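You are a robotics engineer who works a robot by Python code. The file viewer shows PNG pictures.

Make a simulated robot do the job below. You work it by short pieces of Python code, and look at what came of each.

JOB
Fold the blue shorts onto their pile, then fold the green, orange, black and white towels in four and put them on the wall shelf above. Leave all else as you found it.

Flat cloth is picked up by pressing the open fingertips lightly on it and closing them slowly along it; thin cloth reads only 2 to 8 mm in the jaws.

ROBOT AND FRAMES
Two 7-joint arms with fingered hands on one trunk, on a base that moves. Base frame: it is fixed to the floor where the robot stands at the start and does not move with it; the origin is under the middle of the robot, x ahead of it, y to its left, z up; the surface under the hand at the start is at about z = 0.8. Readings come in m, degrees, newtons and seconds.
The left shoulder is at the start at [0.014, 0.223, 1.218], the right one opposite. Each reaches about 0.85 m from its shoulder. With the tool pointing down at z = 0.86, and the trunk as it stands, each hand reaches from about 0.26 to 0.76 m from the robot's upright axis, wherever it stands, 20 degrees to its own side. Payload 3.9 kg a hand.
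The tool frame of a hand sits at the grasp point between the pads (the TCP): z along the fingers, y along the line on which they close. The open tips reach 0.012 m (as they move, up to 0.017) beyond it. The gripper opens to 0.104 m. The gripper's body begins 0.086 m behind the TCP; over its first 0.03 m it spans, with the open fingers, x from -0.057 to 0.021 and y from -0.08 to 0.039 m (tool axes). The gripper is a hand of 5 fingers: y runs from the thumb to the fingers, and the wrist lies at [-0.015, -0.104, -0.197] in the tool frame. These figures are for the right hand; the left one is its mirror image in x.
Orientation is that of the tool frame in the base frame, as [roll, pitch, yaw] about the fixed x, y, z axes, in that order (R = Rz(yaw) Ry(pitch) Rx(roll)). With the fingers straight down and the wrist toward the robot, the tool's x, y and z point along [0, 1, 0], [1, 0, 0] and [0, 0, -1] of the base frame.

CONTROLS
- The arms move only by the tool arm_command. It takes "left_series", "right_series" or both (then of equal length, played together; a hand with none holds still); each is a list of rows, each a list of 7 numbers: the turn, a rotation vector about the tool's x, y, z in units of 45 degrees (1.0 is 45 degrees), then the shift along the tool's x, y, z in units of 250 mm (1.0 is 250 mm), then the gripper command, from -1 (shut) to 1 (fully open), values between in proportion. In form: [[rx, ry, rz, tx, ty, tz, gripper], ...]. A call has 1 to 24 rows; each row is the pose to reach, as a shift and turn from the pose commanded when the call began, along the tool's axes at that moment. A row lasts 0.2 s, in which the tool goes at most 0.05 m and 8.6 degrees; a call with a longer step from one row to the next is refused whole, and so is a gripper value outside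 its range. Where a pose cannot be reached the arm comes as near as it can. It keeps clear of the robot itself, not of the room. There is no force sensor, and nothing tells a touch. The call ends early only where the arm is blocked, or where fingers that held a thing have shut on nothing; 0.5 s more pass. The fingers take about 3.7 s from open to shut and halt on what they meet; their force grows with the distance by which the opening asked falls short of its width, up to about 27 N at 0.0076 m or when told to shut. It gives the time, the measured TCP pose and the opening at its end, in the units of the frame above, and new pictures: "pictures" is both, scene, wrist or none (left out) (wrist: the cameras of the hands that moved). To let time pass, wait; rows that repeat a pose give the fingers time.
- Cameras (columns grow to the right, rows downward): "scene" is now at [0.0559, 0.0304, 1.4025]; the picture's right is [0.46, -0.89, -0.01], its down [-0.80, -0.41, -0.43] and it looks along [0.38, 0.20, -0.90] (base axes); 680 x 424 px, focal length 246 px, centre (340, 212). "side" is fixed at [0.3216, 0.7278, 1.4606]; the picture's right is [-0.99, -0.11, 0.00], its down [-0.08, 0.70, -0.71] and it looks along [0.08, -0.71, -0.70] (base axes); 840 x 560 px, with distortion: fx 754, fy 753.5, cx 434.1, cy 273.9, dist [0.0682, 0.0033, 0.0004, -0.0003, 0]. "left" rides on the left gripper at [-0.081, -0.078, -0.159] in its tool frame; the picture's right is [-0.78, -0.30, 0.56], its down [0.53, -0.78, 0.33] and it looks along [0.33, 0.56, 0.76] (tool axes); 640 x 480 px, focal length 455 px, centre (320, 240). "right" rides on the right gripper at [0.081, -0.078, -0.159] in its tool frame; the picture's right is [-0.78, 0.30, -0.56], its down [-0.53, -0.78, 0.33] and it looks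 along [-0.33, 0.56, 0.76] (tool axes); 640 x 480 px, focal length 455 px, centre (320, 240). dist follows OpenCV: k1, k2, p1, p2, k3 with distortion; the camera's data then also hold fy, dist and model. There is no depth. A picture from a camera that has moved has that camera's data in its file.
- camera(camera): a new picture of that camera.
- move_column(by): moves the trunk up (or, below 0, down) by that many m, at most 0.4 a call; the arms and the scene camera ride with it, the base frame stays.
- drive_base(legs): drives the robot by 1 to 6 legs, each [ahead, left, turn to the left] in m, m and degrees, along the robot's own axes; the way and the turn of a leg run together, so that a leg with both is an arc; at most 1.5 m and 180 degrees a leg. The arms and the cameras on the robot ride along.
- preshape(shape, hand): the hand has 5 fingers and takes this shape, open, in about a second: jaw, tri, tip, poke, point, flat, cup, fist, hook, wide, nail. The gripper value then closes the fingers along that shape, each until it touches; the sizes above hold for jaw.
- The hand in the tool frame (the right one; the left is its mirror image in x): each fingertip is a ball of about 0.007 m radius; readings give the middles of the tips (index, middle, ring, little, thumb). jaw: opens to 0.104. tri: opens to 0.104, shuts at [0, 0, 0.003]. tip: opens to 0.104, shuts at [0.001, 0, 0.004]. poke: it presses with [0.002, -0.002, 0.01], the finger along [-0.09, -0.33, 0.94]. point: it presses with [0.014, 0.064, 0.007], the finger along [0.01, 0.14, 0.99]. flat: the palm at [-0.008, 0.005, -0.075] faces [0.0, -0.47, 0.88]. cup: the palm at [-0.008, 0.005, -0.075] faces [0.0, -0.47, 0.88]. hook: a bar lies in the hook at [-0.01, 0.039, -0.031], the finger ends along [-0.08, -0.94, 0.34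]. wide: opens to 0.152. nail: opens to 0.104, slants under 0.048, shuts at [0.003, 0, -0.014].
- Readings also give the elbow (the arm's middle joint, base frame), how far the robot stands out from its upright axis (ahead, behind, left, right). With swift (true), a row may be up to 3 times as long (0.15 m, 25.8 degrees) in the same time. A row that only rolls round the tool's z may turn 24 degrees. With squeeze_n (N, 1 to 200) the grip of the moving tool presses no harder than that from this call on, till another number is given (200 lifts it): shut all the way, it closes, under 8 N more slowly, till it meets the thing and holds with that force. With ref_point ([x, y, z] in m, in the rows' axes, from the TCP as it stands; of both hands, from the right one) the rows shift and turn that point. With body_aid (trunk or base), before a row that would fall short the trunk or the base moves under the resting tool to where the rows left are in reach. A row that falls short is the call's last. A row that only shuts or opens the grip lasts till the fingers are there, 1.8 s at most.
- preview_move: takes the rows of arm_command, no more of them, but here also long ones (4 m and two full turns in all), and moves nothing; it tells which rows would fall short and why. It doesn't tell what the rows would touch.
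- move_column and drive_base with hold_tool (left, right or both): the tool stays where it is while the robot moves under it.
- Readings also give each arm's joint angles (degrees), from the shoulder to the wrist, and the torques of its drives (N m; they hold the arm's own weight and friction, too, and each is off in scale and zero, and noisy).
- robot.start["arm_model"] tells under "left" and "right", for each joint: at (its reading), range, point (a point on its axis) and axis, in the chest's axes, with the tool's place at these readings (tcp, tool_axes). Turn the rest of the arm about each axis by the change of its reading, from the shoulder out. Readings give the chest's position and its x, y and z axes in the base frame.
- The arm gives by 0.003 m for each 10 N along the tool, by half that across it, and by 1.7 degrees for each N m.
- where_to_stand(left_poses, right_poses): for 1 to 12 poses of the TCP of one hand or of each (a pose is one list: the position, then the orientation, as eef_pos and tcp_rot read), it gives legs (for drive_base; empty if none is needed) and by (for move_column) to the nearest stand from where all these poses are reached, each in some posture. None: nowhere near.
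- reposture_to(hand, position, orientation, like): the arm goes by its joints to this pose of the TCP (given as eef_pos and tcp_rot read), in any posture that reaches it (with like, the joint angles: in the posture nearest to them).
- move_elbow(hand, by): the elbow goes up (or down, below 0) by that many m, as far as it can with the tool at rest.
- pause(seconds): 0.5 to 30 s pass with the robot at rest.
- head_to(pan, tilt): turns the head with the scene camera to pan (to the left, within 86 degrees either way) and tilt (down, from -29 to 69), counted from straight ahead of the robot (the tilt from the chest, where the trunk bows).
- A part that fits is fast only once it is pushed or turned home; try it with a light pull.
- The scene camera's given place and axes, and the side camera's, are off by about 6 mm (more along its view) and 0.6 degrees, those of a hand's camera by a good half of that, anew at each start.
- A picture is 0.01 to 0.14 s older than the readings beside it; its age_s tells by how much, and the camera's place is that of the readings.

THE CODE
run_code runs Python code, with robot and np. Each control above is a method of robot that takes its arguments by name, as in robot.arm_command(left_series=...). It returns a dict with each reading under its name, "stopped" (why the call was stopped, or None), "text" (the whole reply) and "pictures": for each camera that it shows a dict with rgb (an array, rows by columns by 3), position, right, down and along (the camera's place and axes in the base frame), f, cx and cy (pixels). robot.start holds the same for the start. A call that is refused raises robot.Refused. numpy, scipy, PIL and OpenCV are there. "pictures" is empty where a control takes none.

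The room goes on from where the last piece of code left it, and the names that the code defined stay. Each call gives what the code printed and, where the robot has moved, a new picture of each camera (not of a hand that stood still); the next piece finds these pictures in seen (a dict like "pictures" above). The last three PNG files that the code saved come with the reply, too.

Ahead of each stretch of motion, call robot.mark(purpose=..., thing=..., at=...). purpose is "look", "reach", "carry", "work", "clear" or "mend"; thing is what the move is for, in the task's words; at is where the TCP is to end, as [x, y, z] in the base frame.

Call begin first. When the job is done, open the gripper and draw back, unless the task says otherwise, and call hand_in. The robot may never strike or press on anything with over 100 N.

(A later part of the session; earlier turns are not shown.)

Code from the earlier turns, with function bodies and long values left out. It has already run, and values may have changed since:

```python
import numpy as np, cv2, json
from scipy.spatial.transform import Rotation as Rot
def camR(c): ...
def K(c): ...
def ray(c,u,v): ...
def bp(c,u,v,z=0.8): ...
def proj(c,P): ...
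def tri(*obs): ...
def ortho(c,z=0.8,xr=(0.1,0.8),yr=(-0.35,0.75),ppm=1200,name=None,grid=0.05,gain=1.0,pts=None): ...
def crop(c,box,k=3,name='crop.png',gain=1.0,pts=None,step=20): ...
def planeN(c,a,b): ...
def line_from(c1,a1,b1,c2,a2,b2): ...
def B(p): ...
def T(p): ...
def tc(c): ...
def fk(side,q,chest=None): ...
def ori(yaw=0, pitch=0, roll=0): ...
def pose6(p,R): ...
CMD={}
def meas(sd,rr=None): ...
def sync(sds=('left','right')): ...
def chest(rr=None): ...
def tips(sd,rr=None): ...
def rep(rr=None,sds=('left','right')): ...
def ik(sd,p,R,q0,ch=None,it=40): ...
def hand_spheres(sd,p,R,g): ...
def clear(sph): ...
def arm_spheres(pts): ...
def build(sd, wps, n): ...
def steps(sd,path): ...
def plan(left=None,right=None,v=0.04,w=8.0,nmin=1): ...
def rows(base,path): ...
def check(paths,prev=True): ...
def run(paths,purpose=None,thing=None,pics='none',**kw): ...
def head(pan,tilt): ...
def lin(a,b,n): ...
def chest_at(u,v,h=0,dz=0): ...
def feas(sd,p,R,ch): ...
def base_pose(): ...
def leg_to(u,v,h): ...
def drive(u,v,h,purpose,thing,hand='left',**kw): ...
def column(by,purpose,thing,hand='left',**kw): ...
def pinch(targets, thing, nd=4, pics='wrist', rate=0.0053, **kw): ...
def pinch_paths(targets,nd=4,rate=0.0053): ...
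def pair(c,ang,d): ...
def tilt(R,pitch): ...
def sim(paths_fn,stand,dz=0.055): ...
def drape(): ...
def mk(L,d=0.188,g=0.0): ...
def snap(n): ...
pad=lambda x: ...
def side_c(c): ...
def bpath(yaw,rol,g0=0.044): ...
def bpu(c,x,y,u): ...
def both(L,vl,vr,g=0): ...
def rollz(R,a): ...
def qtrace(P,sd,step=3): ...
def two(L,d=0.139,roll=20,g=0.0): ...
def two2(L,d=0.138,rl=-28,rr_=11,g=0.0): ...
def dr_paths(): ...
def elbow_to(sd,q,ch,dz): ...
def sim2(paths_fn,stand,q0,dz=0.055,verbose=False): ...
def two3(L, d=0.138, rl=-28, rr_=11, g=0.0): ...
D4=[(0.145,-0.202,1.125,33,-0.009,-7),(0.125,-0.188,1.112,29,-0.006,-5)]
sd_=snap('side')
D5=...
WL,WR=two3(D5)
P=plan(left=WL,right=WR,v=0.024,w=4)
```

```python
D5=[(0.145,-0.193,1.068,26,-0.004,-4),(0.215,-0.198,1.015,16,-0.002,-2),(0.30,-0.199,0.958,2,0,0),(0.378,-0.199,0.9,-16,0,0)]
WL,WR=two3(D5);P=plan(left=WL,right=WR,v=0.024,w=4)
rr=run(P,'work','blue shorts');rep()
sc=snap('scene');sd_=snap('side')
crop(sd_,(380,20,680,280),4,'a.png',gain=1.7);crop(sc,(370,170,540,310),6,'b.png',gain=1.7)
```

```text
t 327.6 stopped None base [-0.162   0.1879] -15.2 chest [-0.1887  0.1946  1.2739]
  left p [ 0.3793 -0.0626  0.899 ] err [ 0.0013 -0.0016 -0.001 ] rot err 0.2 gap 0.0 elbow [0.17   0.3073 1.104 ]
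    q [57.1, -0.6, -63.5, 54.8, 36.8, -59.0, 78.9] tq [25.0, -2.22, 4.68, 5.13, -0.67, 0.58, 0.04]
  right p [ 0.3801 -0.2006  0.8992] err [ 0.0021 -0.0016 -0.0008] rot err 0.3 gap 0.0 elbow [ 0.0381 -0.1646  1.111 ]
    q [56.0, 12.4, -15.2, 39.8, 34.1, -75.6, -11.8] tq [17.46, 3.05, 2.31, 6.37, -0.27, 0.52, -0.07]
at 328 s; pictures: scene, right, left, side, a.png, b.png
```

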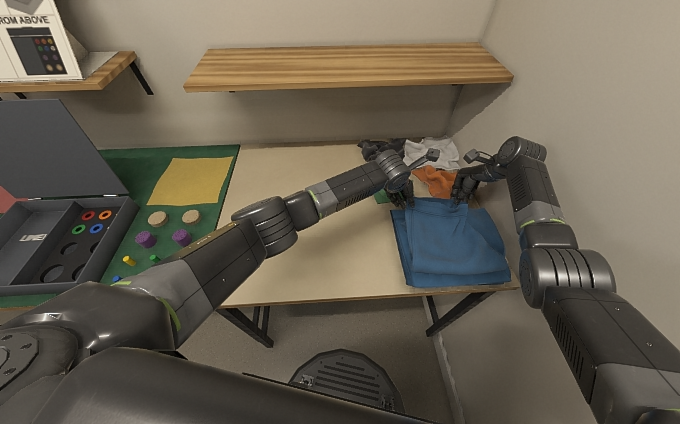

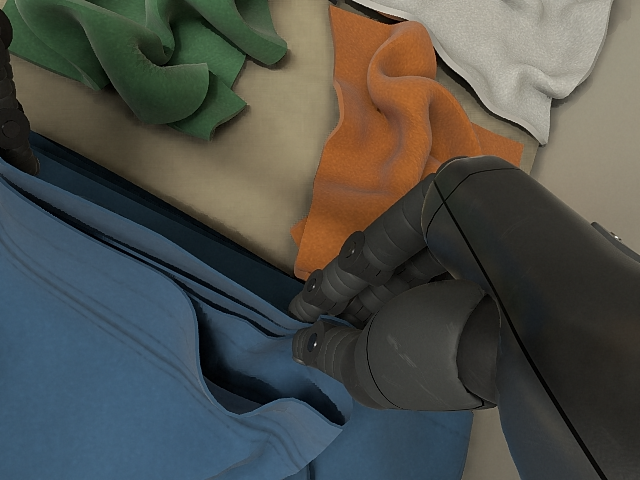

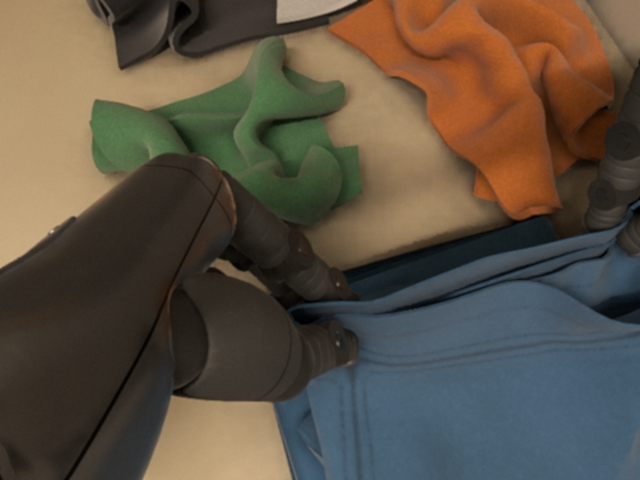

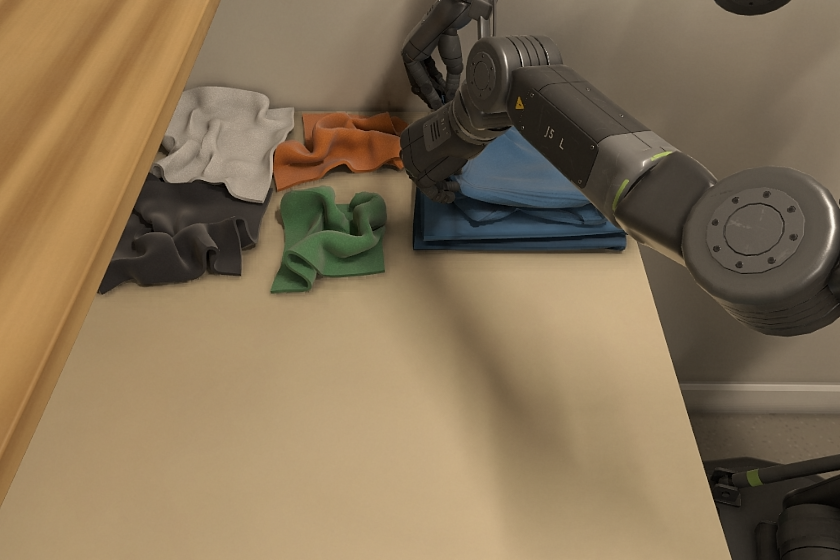

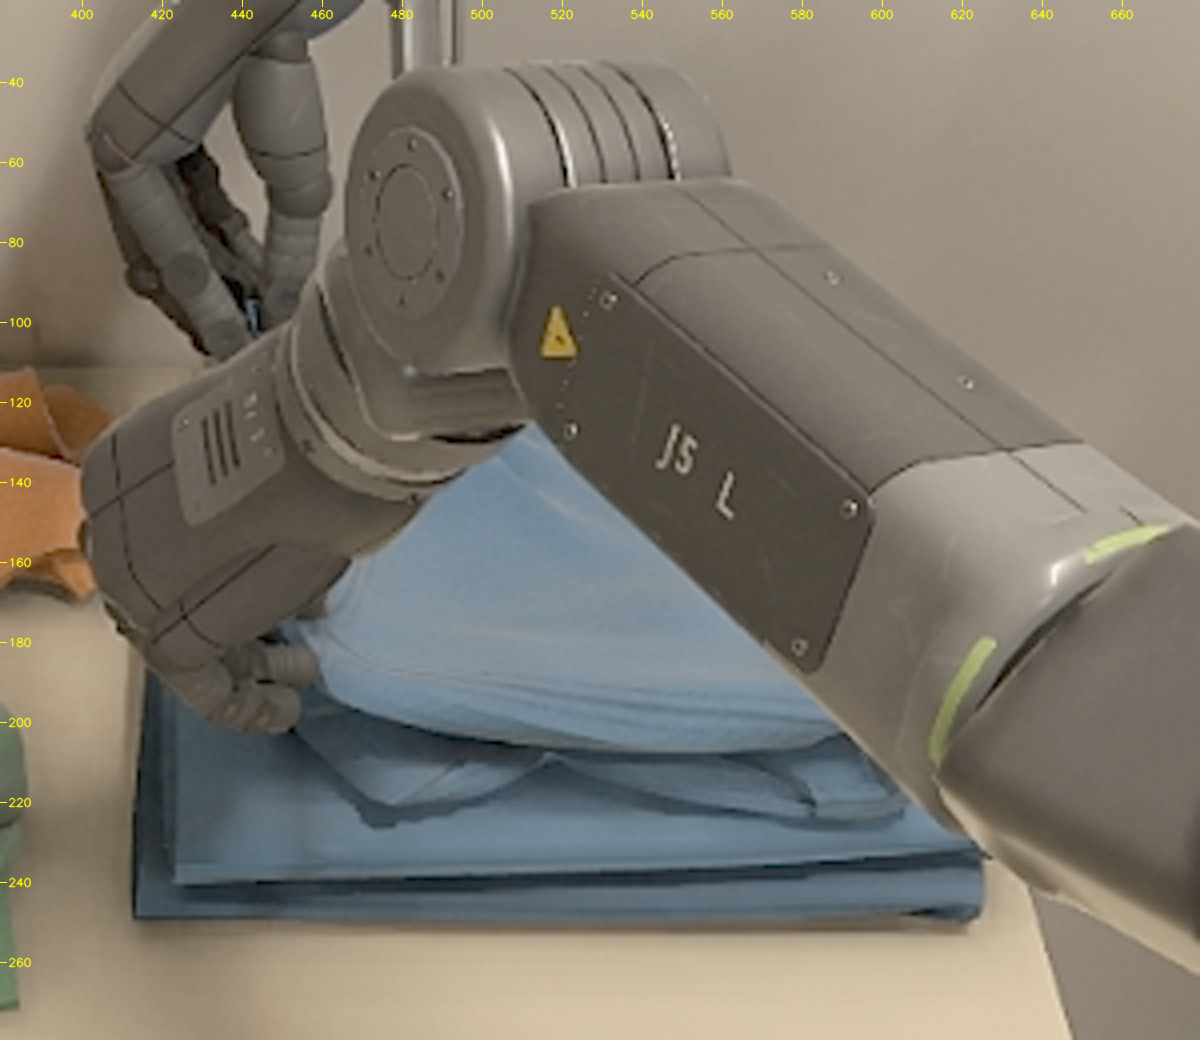

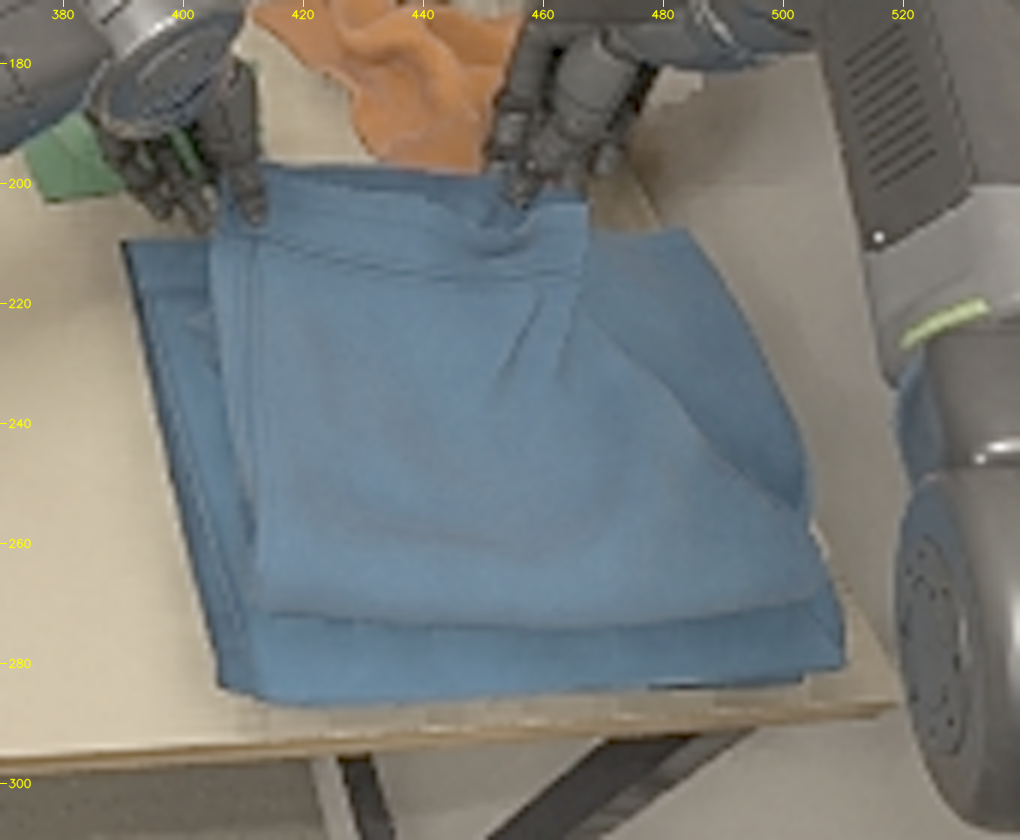

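```python
P={}
for sd in ('left','right'):
    p,R,g=CMD[sd]
    a=(p+[0.002,0,-0.012],R,0.0)
    b=(a[0]+R[:,1]*0.016+[0,0,0.002],R,0.03)
    c=(b[0]+[0.02,0,0.008],R,0.036)
    d=(c[0]+[0.0,0.006,0.05],tilt(R,8),0.04)
    P[sd]=lin((p,R,0.0),a,2)+lin(a,b,6)+lin(b,c,2)+lin(c,d,3)
check(P)
```

```text
left 13 rows ikerr 0.0001 q [ 61.   2. -64.  57.  33. -59.  80.] elbow [0.185 0.314 1.122] {'pile': (0.052, 'f')}
right 13 rows ikerr 0.0322 q [ 79.   6. -14.   2.  38. -59. -27.] elbow [ 0.094 -0.145  1.228] {'wall': (0.03, 'wrist'), 'pile': (0.067, 'f')}
hand-hand (np.float64(0.02821119375118057), 'cam', 'cam')
preview: right hand would fall short: row 9, 10 (row 9: the arm is stretched; short by 0.006 m and 0.0 degrees; another posture of the arm reaches the last pose; with body_aid the robot looks for a place from which the rows are in reach)
left fingertips at the last pose, as now bent (base frame): [[0.426, -0.015, 0.941], [0.425, -0.001, 0.934], [0.411, 0.016, 0.933], [0.414, 0.035, 0.934], [0.411, -0.009, 0.94]]
right fingertips at the last pose, as now bent (base frame): [[0.441, -0.137, 0.939], [0.44, -0.156, 0.935], [0.434, -0.171, 0.941], [0.443, -0.188, 0.947], [0.431, -0.145, 0.941]]
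at 328 s; pictures: scene, side
```

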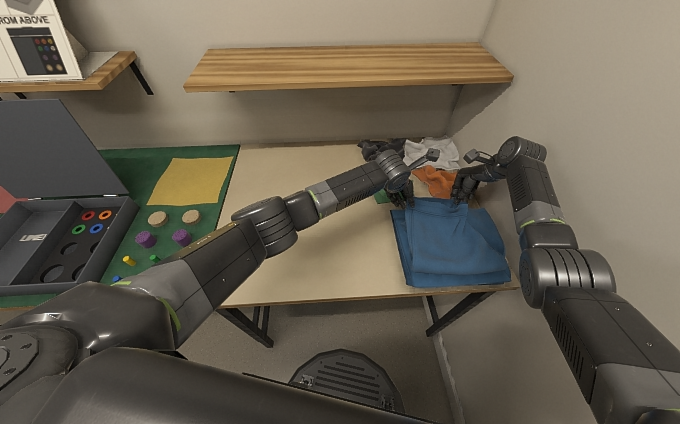

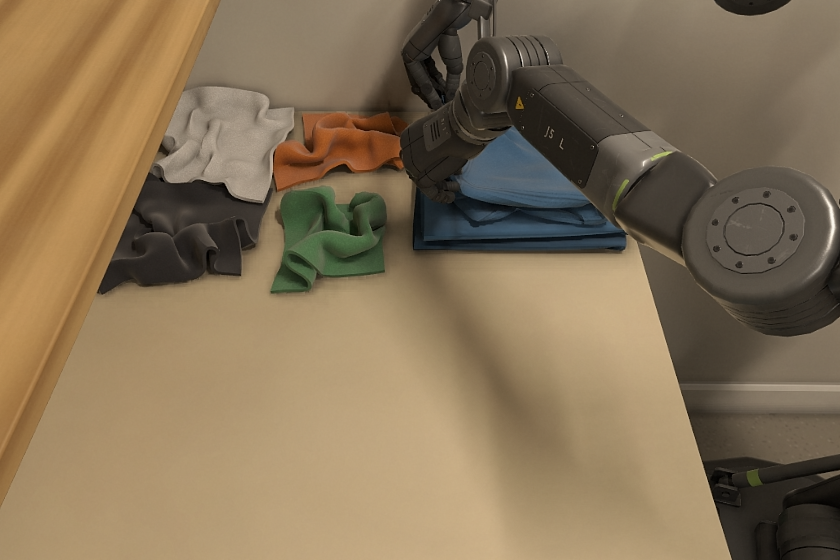

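```python
P={}
for sd in ('left','right'):
    p,R,g=CMD[sd];k=1 if sd=='right' else 0.4
    a=(p+[0.002,0,-0.012],R,0.0)
    b=(a[0]+R[:,1]*0.016+[0,0,0.002],tilt(R,7*k),0.03)
    c=(b[0]+[0.02,0,0.008],tilt(R,14*k),0.036)
    d=(c[0]+[0.0,0.004,0.03],tilt(R,18*k),0.04)
    P[sd]=lin((p,R,0.0),a,2)+lin(a,b,6)+lin(b,c,2)+lin(c,d,2)
check(P)
rr=run(P,'clear','blue shorts');rep()
sc=snap('scene');sd_=snap('side')
crop(sc,(370,170,540,310),6,'b.png',gain=1.7)
```

```text
left 12 rows ikerr 0.0002 q [ 60.   0. -64.  54.  33. -56.  78.] elbow [0.18  0.307 1.117] {'pile': (0.054, 'f')}
right 12 rows ikerr 0.0002 q [ 49.  13. -11.  53.  37. -65. -14.] elbow [ 0.014 -0.166  1.076] {'wall': (0.03, 'wrist'), 'pile': (0.07, 'f')}
hand-hand (np.float64(0.028211193751180613), 'cam', 'cam')
preview: every row is in reach
left fingertips at the last pose, as now bent (base frame): [[0.427, -0.017, 0.921], [0.425, -0.003, 0.914], [0.412, 0.014, 0.914], [0.414, 0.033, 0.914], [0.411, -0.011, 0.921]]
right fingertips at the last pose, as now bent (base frame): [[0.442, -0.139, 0.92], [0.442, -0.158, 0.915], [0.435, -0.173, 0.92], [0.443, -0.191, 0.927], [0.431, -0.147, 0.92]]
t 331.2 stopped None base [-0.162   0.1879] -15.2 chest [-0.1889  0.1947  1.2742]
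  left p [ 0.4156 -0.058   0.9236] err [ 0.0002 -0.001   0.    ] rot err 0.2 gap 0.037 elbow [0.1888 0.3131 1.136 ]
    q [63.9, 1.6, -73.2, 53.6, 39.6, -53.3, 83.1] tq [25.08, -2.76, 5.08, 4.81, -0.66, 0.84, 0.02]
  right p [ 0.416  -0.1959  0.9238] err [ 0.0006 -0.0009  0.0002] rot err 0.3 gap 0.0398 elbow [ 0.0129 -0.1646  1.078 ]
    q [48.7, 13.3, -11.1, 53.1, 37.1, -64.9, -14.0] tq [16.48, 2.2, 1.96, 7.12, 0.23, 0.6, 0.02]
at 331 s; pictures: scene, right, left, side, b.png
```

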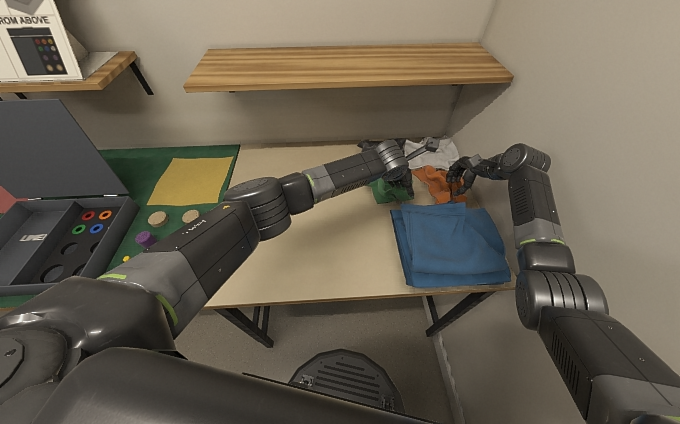

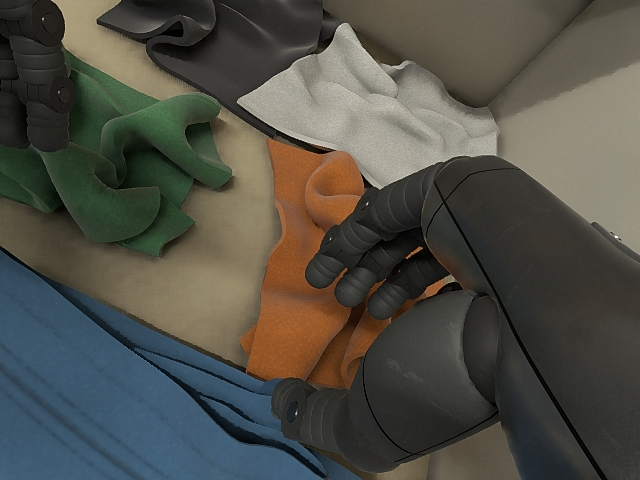

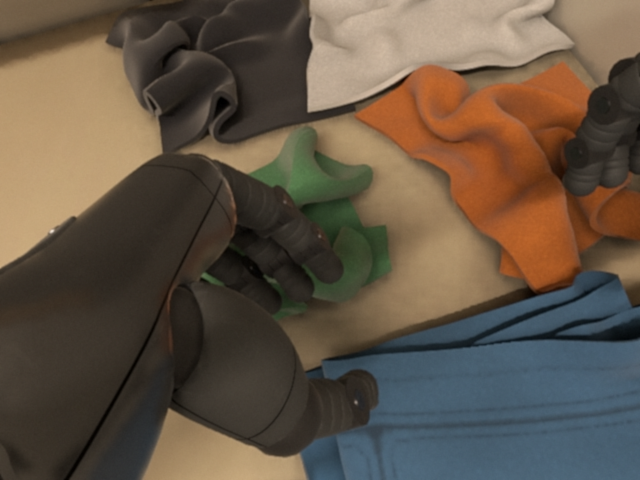

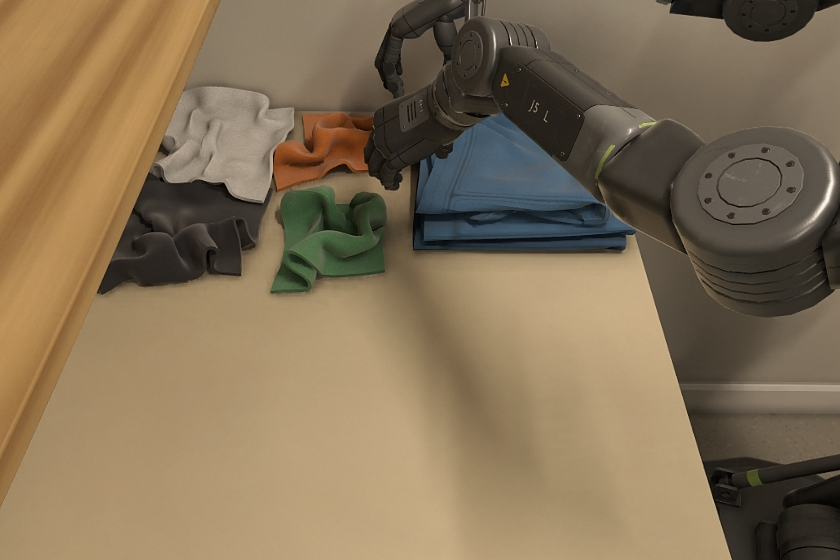

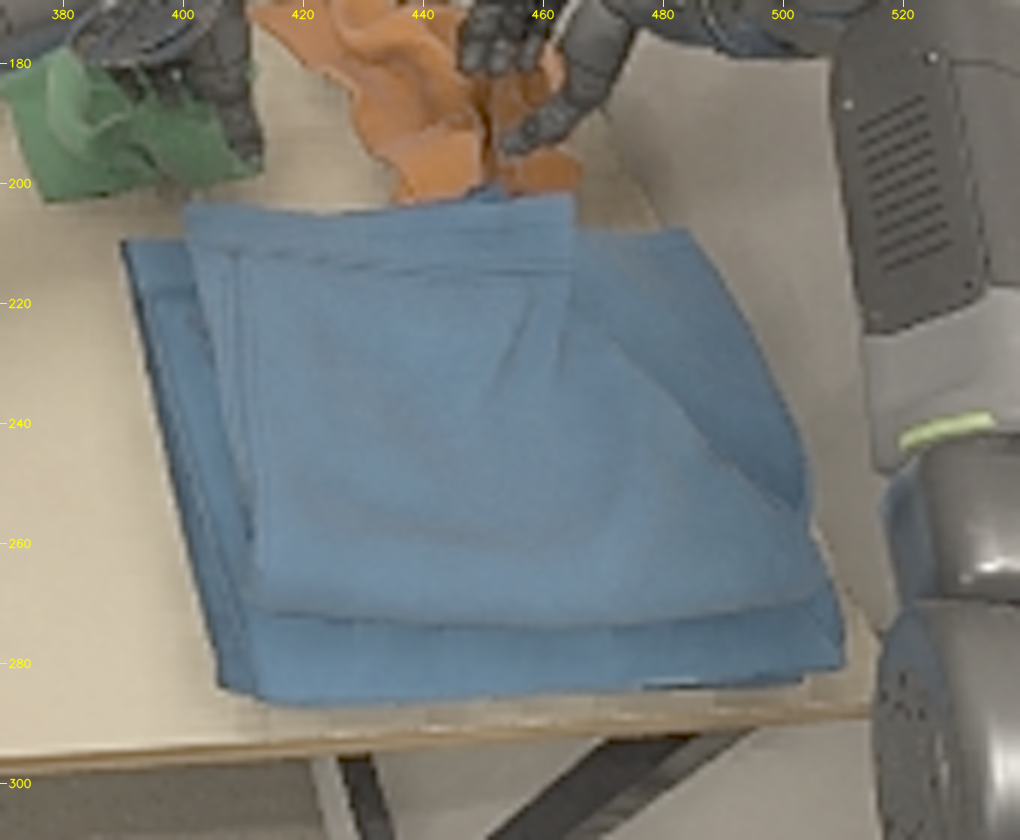

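```python
cl=snap('left');cr=snap('right')
V0=dict(cl=cl,cr=cr,sc=sc,sd=sd_)
crop(sd_,(255,170,405,305),7,'a.png',gain=1.4,step=10)
crop(cr,(0,30,260,280),4,'b.png',gain=1.7)
crop(sc,(355,130,475,215),9,'c.png',gain=1.6,step=10)
```

```text
at 331 s; pictures: a.png, b.png, c.png
```

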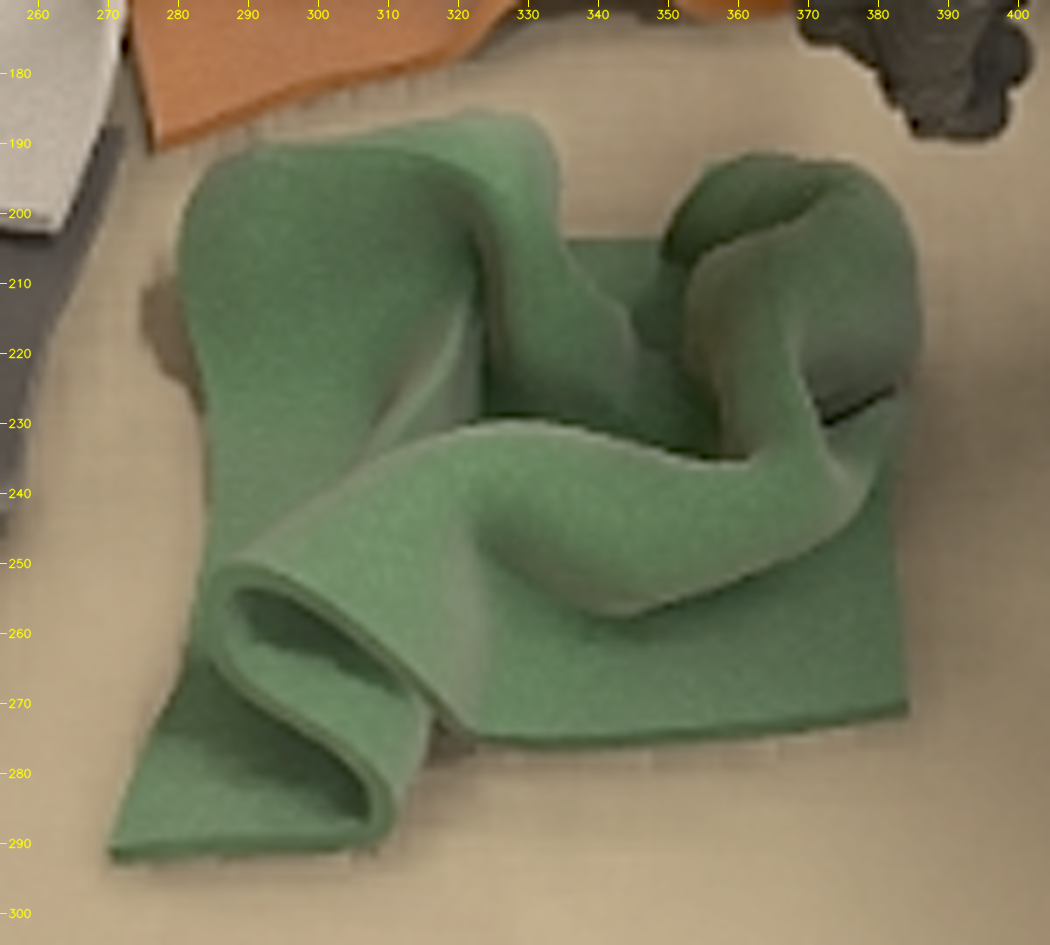

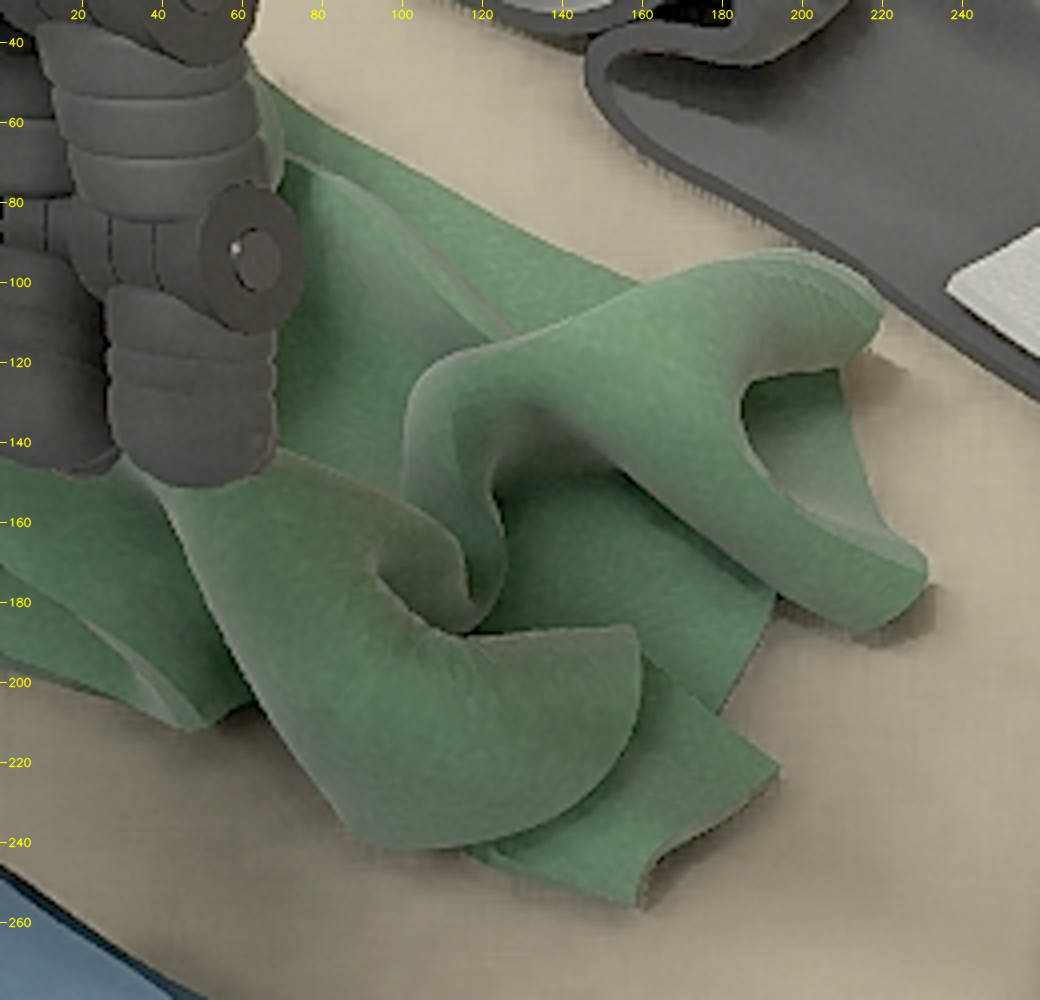

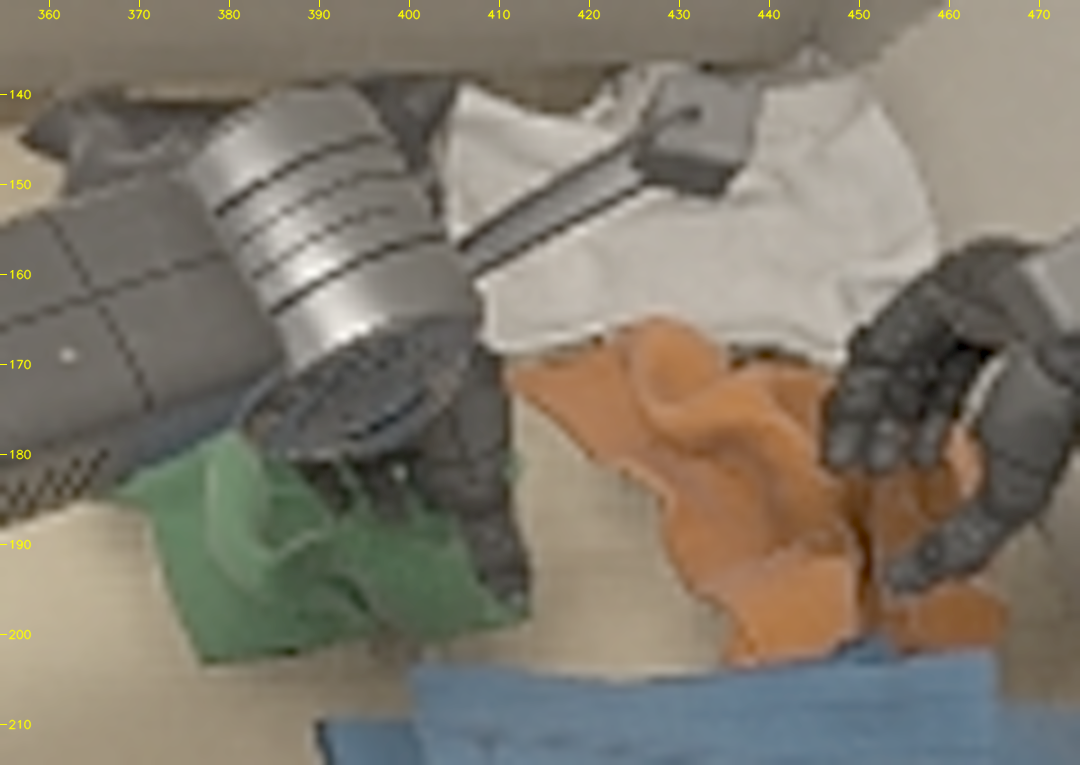

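```python
print('G1',bp(sd_,384,271,0.803),'G2',bp(sd_,270,291,0.803),'pleat foot',bp(sd_,322,275,0.803),'near edge',bp(sd_,382,240,0.803),tri((sd_,384,271),(sc,377,203)))
print('O1',tri((cl,356,114),(sd_,276,191),(cr,269,139)),'W1',tri((cl,308,111),(sd_,262,202),(cr,236,102)),'K1',tri((cl,165,155),(sd_,241,275)))
for st,dz in [((-0.02,0.2,0),0.055),((-0.02,0.2,0),0.0)]:
    ch_=chest_at(*st,dz=dz);print(st,dz)
    for n,sd,p,R in [('G1','right',(0.478,0.005,0.811),ori(-45,3,0)),('K1','right',(0.655,0.0,0.812),ori(-35,15,0)),('W1','right',(0.65,-0.12,0.815),ori(-35,15,0)),('O1','right',(0.59,-0.16,0.812),ori(-30,10,0)),
        ('nearL','left',(0.42,0.38,0.95),ori(0,15,-15)),('nearR','right',(0.42,0.17,0.95),ori(0,15,15)),('farL','left',(0.55,0.38,0.83),ori(0,-15,-15)),('farR','right',(0.55,0.17,0.83),ori(0,-15,15)),
        ('endL','left',(0.49,0.37,0.812),ori(-90,3,0)),('endR','right',(0.49,0.18,0.812),ori(90,3,0)),('shL','left',(0.77,0.42,1.30),ori(0,40,0)),('shL2','left',(0.77,0.25,1.30),ori(0,40,0)),('shR','right',(0.77,0.08,1.30),ori(0,40,0)),('shLend','left',(0.64,0.42,1.19),ori(0,45,0))]:
        print('  ',n,feas(sd,p,R,ch_)[:1])
```

```text
G1 [0.4608 0.0159 0.803 ] G2 [0.5969 0.0492 0.803 ] pleat foot [0.537  0.0223 0.803 ] near edge [ 0.4656 -0.0416  0.803 ] (array([0.4596, 0.0224, 0.8081]), [0.0011, 0.0011])
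O1 (array([ 0.6142, -0.1414,  0.8034]), [0.0019, 0.0023, 0.0014]) W1 (array([ 0.6248, -0.103 ,  0.8134]), [0.002, 0.0041, 0.0023]) K1 (array([0.6344, 0.0232, 0.8031]), [0.002, 0.002])
(-0.02, 0.2, 0) 0.055
   G1 [(28, [19.0, 9.0, -29.0, 88.0, -21.0, -87.0, 72.0], [0.12, -0.07, 0.97])]
   K1 [(27, [49.0, 4.0, -47.0, 37.0, -17.0, -57.0, 82.0], [0.25, -0.03, 1.06])]
   W1 [(41, [46.0, 18.0, -46.0, 46.0, -9.0, -52.0, 75.0], [0.23, -0.11, 1.06])]
   O1 [(56, [38.0, 33.0, -46.0, 66.0, 5.0, -54.0, 68.0], [0.18, -0.19, 1.06])]
   nearL [(18, [24.0, 57.0, -49.0, 126.0, 13.0, -54.0, 72.0], [0.09, 0.69, 1.1])]
   nearR [(23, [27.0, 26.0, -54.0, 121.0, -2.0, -75.0, 66.0], [0.14, -0.15, 1.01])]
   farL [(51, [46.0, 28.0, -51.0, 65.0, 51.0, -60.0, 32.0], [0.22, 0.56, 1.07])]
   farR [(31, [46.0, 8.0, -48.0, 60.0, 34.0, -64.0, 42.0], [0.24, -0.06, 1.05])]
   endL [(52, [57.0, 32.0, -76.0, 55.0, 112.0, -60.0, -86.0], [0.24, 0.58, 1.12])]
   endR [(39, [57.0, 16.0, -76.0, 54.0, 101.0, -54.0, -71.0], [0.27, -0.1, 1.1])]
   shL [(43, [83.0, 20.0, -43.0, 56.0, 25.0, -48.0, 27.0], [0.31, 0.52, 1.24])]
   shL2 [(22, [85.0, -1.0, -43.0, 46.0, 6.0, -52.0, 39.0], [0.33, 0.41, 1.26])]
   shR [(32, [83.0, 9.0, -42.0, 53.0, 13.0, -52.0, 34.0], [0.32, -0.06, 1.24])]
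   shLend [(42, [56.0, 40.0, -44.0, 102.0, 7.0, -56.0, 52.0], [0.22, 0.62, 1.14])]
(-0.02, 0.2, 0) 0.0
   G1 [(20, [20.0, 7.0, -25.0, 95.0, -23.0, -95.0, 64.0], [0.13, -0.05, 0.92])]
   K1 [(31, [48.0, 8.0, -45.0, 52.0, -14.0, -67.0, 75.0], [0.25, -0.05, 1.01])]
   W1 [(45, [46.0, 22.0, -44.0, 58.0, -4.0, -61.0, 70.0], [0.23, -0.13, 1.01])]
   O1 [(53, [39.0, 36.0, -44.0, 75.0, 9.0, -62.0, 64.0], [0.18, -0.21, 1.01])]
   nearL [(12, [28.0, 57.0, -44.0, 132.0, 22.0, -62.0, 68.0], [0.1, 0.69, 1.06])]
   nearR [(18, [31.0, 23.0, -50.0, 126.0, 4.0, -84.0, 63.0], [0.16, -0.14, 0.96])]
   farL [(47, [48.0, 30.0, -47.0, 73.0, 51.0, -68.0, 34.0], [0.22, 0.57, 1.03])]
   farR [(33, [48.0, 10.0, -45.0, 68.0, 34.0, -73.0, 43.0], [0.25, -0.06, 1.01])]
   endL [(52, [59.0, 36.0, -72.0, 65.0, 107.0, -63.0, -77.0], [0.24, 0.6, 1.08])]
   endR [(44, [71.0, 21.0, -96.0, 63.0, 117.0, -46.0, -66.0], [0.29, -0.12, 1.11])]
   shL [(40, [89.0, 17.0, -41.0, 50.0, 27.0, -51.0, 21.0], [0.32, 0.51, 1.22])]
   shL2 [(20, [93.0, -3.0, -40.0, 38.0, 9.0, -52.0, 34.0], [0.32, 0.39, 1.24])]
   shR [(29, [90.0, 6.0, -40.0, 47.0, 15.0, -53.0, 29.0], [0.33, -0.04, 1.23])]
   shLend [(42, [61.0, 38.0, -41.0, 102.0, 13.0, -61.0, 46.0], [0.24, 0.62, 1.1])]
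at 331 s; pictures: none, as the robot has not moved
```

```python
def ride_inv(p,R,stand):
    p0,h0=base_pose();Rz=Rot.from_euler('z',h0-stand[2],degrees=True).as_matrix()
    return np.r_[p0,0]+Rz@(np.array(p,float)-np.r_[stand[:2],0]),Rz@R
STD=(-0.02,0.2,0)
pr,Rr=ride_inv((0.45,0.03,0.97),ori(-30,8,0),STD);pl,Rl=ride_inv((0.46,0.42,0.96),ori(-45,8,0),STD);print(pr,pl)
P=plan(left=[((0.40,0.06,0.98),ori(-25,0,-15),0.05),(pl,Rl,0.05)],right=[((0.36,-0.17,0.97),ori(-15,5,6),0.05),(pr,Rr,0.05)],v=0.04)
check(P)
```

```text
[ 0.247  -0.0994  0.97  ] [0.3589 0.2743 0.96  ]
left 12 rows ikerr 0.0000 q [ 64.  63. -81. 104.  80. -34.  -6.] elbow [0.128 0.631 1.205] {}
right 12 rows ikerr 0.0000 q [  20.    5.  -25.  114.  -23. -102.   45.] elbow [-0.092 -0.087  0.973] {'wall': (0.044, 'wrist')}
hand-hand (np.float64(0.03874128655971057), 'cam', 'cam')
preview: every row is in reach
left fingertips at the last pose, as now bent (base frame): [[0.336, 0.288, 0.959], [0.35, 0.298, 0.959], [0.363, 0.307, 0.964], [0.375, 0.317, 0.976], [0.309, 0.335, 0.953]]
right fingertips at the last pose, as now bent (base frame): [[0.283, -0.083, 0.97], [0.272, -0.097, 0.97], [0.262, -0.109, 0.974], [0.252, -0.122, 0.986], [0.236, -0.054, 0.963]]
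at 331 s; pictures: scene, side
```

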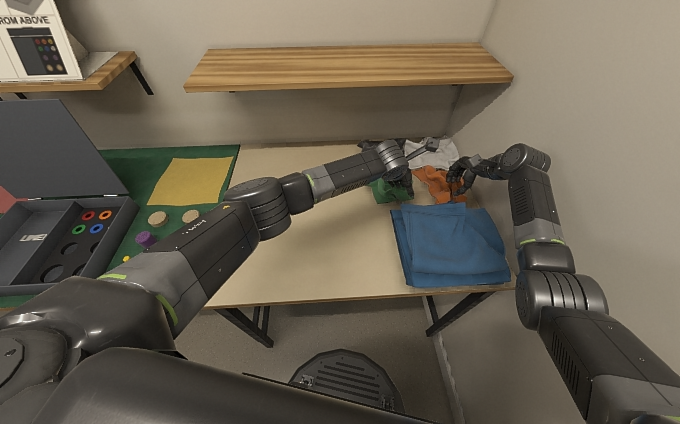

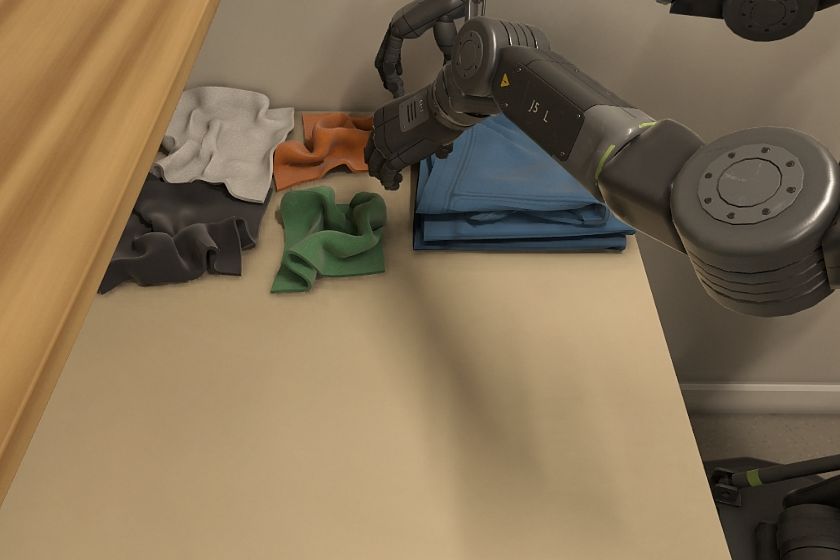

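```python
rr=run(P,'clear','blue shorts')
rr=drive(*STD,'reach','green towel',hand='right')
sc=snap('scene');sd_=snap('side');cr=snap('right');cl=snap('left')
crop(sd_,(400,60,680,270),4,'a.png',gain=1.4)
print(tips('right'),proj(sd_,tips('right')),proj(sd_,tips('left')))
```

```text
t 336.8 stopped None base [-0.0154  0.1982] 0.2 chest [-0.045   0.2018  1.2747]
  left p [0.4652 0.4195 0.9591] err [0. 0. 0.] rot err 0.0 gap 0.0484 elbow [0.1471 0.7036 1.203 ]
    q [63.7, 62.2, -80.6, 103.5, 78.7, -34.3, -5.3] tq [17.07, 5.73, 7.94, 2.8, -0.07, 1.26, 0.11]
  right p [0.4558 0.0296 0.9693] err [0. 0. 0.] rot err 0.0 gap 0.0496 elbow [ 0.1333 -0.0741  0.983 ]
    q [22.7, 10.6, -29.0, 114.1, -18.2, -103.4, 50.4] tq [9.84, -0.01, 2.57, 5.69, -0.68, 0.52, -0.04]
[[ 0.4866  0.0186  0.9705]
 [ 0.4776  0.0039  0.9706]
 [ 0.4694 -0.01    0.9739]
 [ 0.4629 -0.0235  0.986 ]
 [ 0.4282  0.0458  0.9617]] [[352.6417 162.6046]
 [361.736  154.4931]
 [369.6896 144.5685]
 [375.5418 128.3123]
 [406.4056 184.4496]] [[322.4512 477.8719]
 [304.3869 494.109 ]
 [286.5484 504.4973]
 [264.3133 510.9564]
 [376.4648 547.4586]]
at 337 s; pictures: scene, right, left, side, a.png
```

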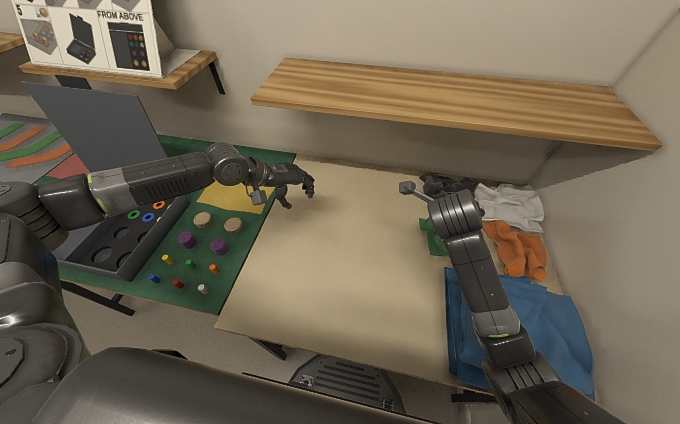

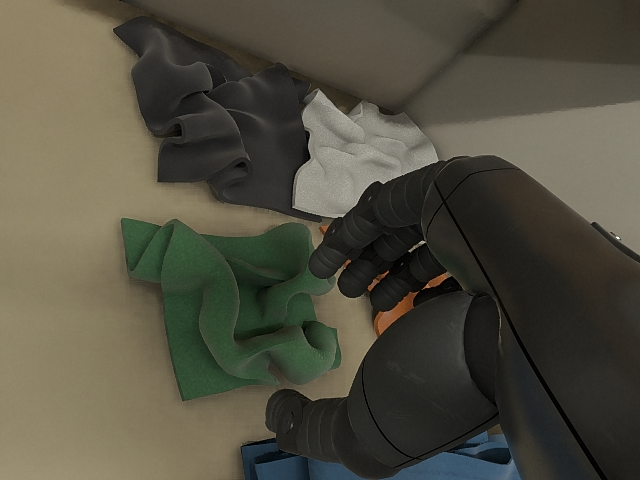

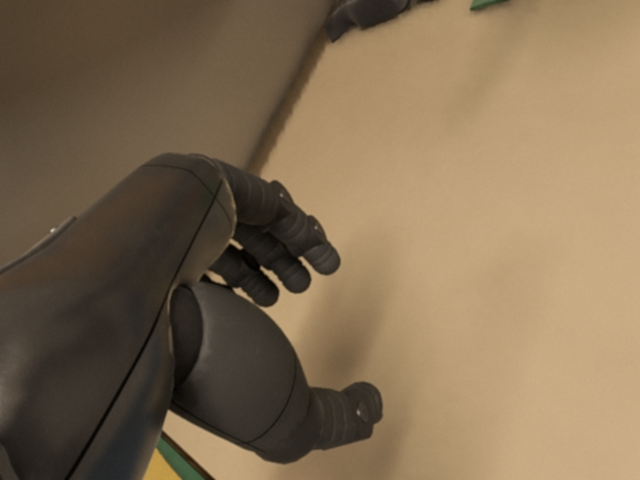

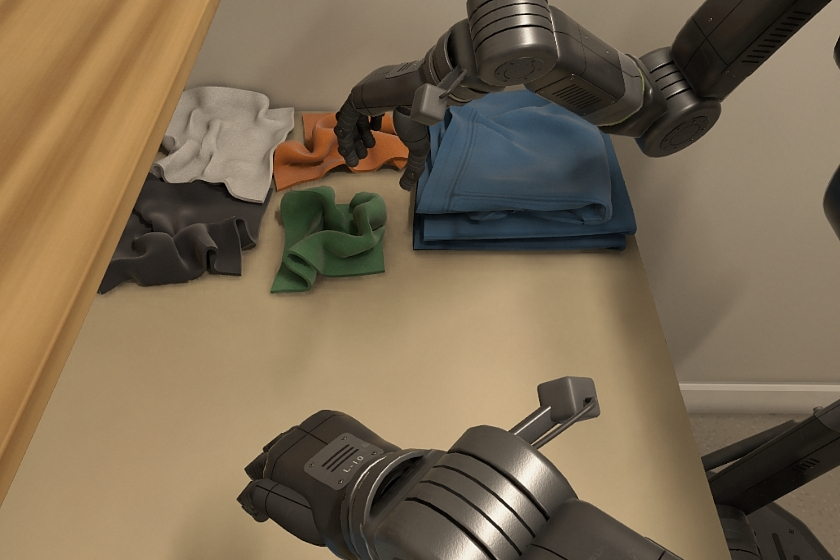

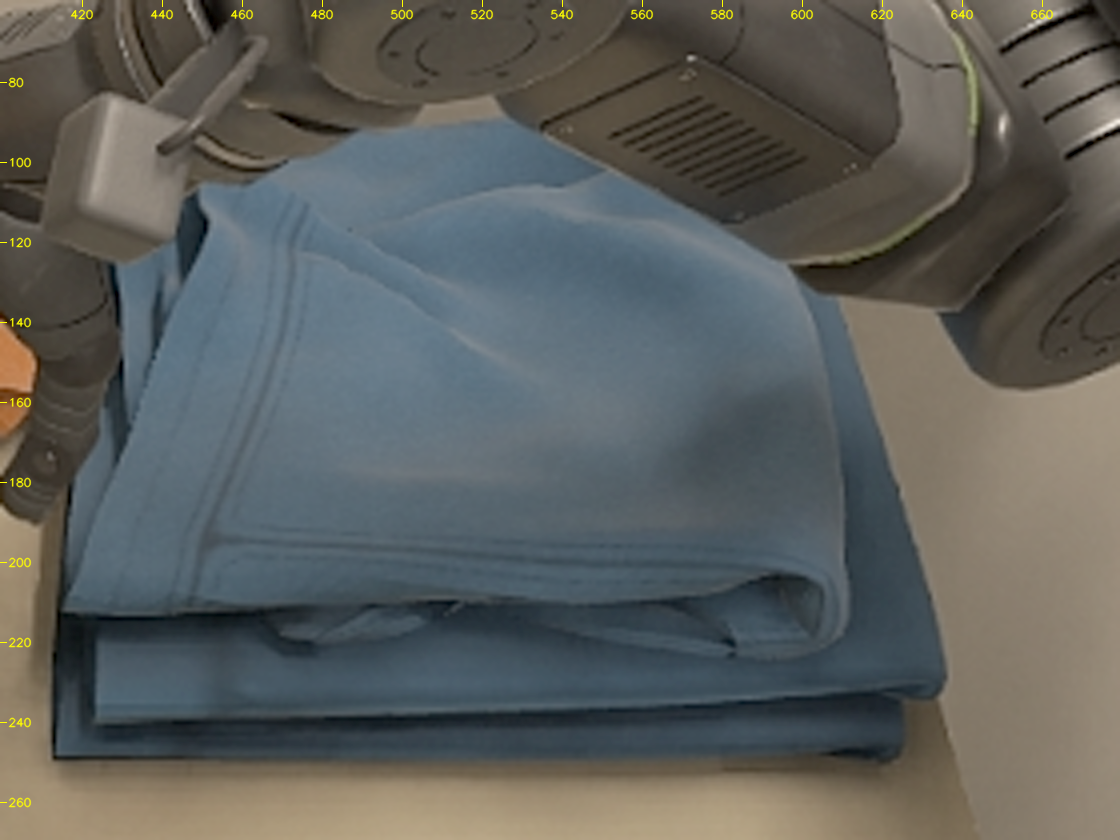

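```python
s0=V0['sc']
for n,a,b in [('junction',(409,212),(453,196)),('A corner',(465,202),(450,106)),('band R',(463,215),(475,110)),('fold corner',(414,270),(608,205)),('waist L',(400,204),(416,212)),('pleat',(452,233),(528,152))]:
    print(n,tri((s0,*a),(sd_,*b)))
ortho(cr,0.804,(0.42,0.66),(-0.16,0.10),3600,'a.png',grid=0.02,gain=1.6)
crop(sc,(430,250,620,410),6,'b.png',gain=1.6)
```

```text
junction (array([ 0.3736, -0.06  ,  0.8599]), [0.0005, 0.0005])
A corner (array([ 0.3758, -0.2268,  0.8893]), [0.0033, 0.0033])
band R (array([ 0.3379, -0.2126,  0.8843]), [0.004, 0.004])
fold corner (array([ 0.1812, -0.0303,  0.8638]), [0.0049, 0.0049])
waist L (array([ 0.4199, -0.0441,  0.8462]), [0.0015, 0.0015])
pleat (array([ 0.2753, -0.1563,  0.867 ]), [0.0087, 0.0087])
at 337 s; pictures: a.png, b.png
```

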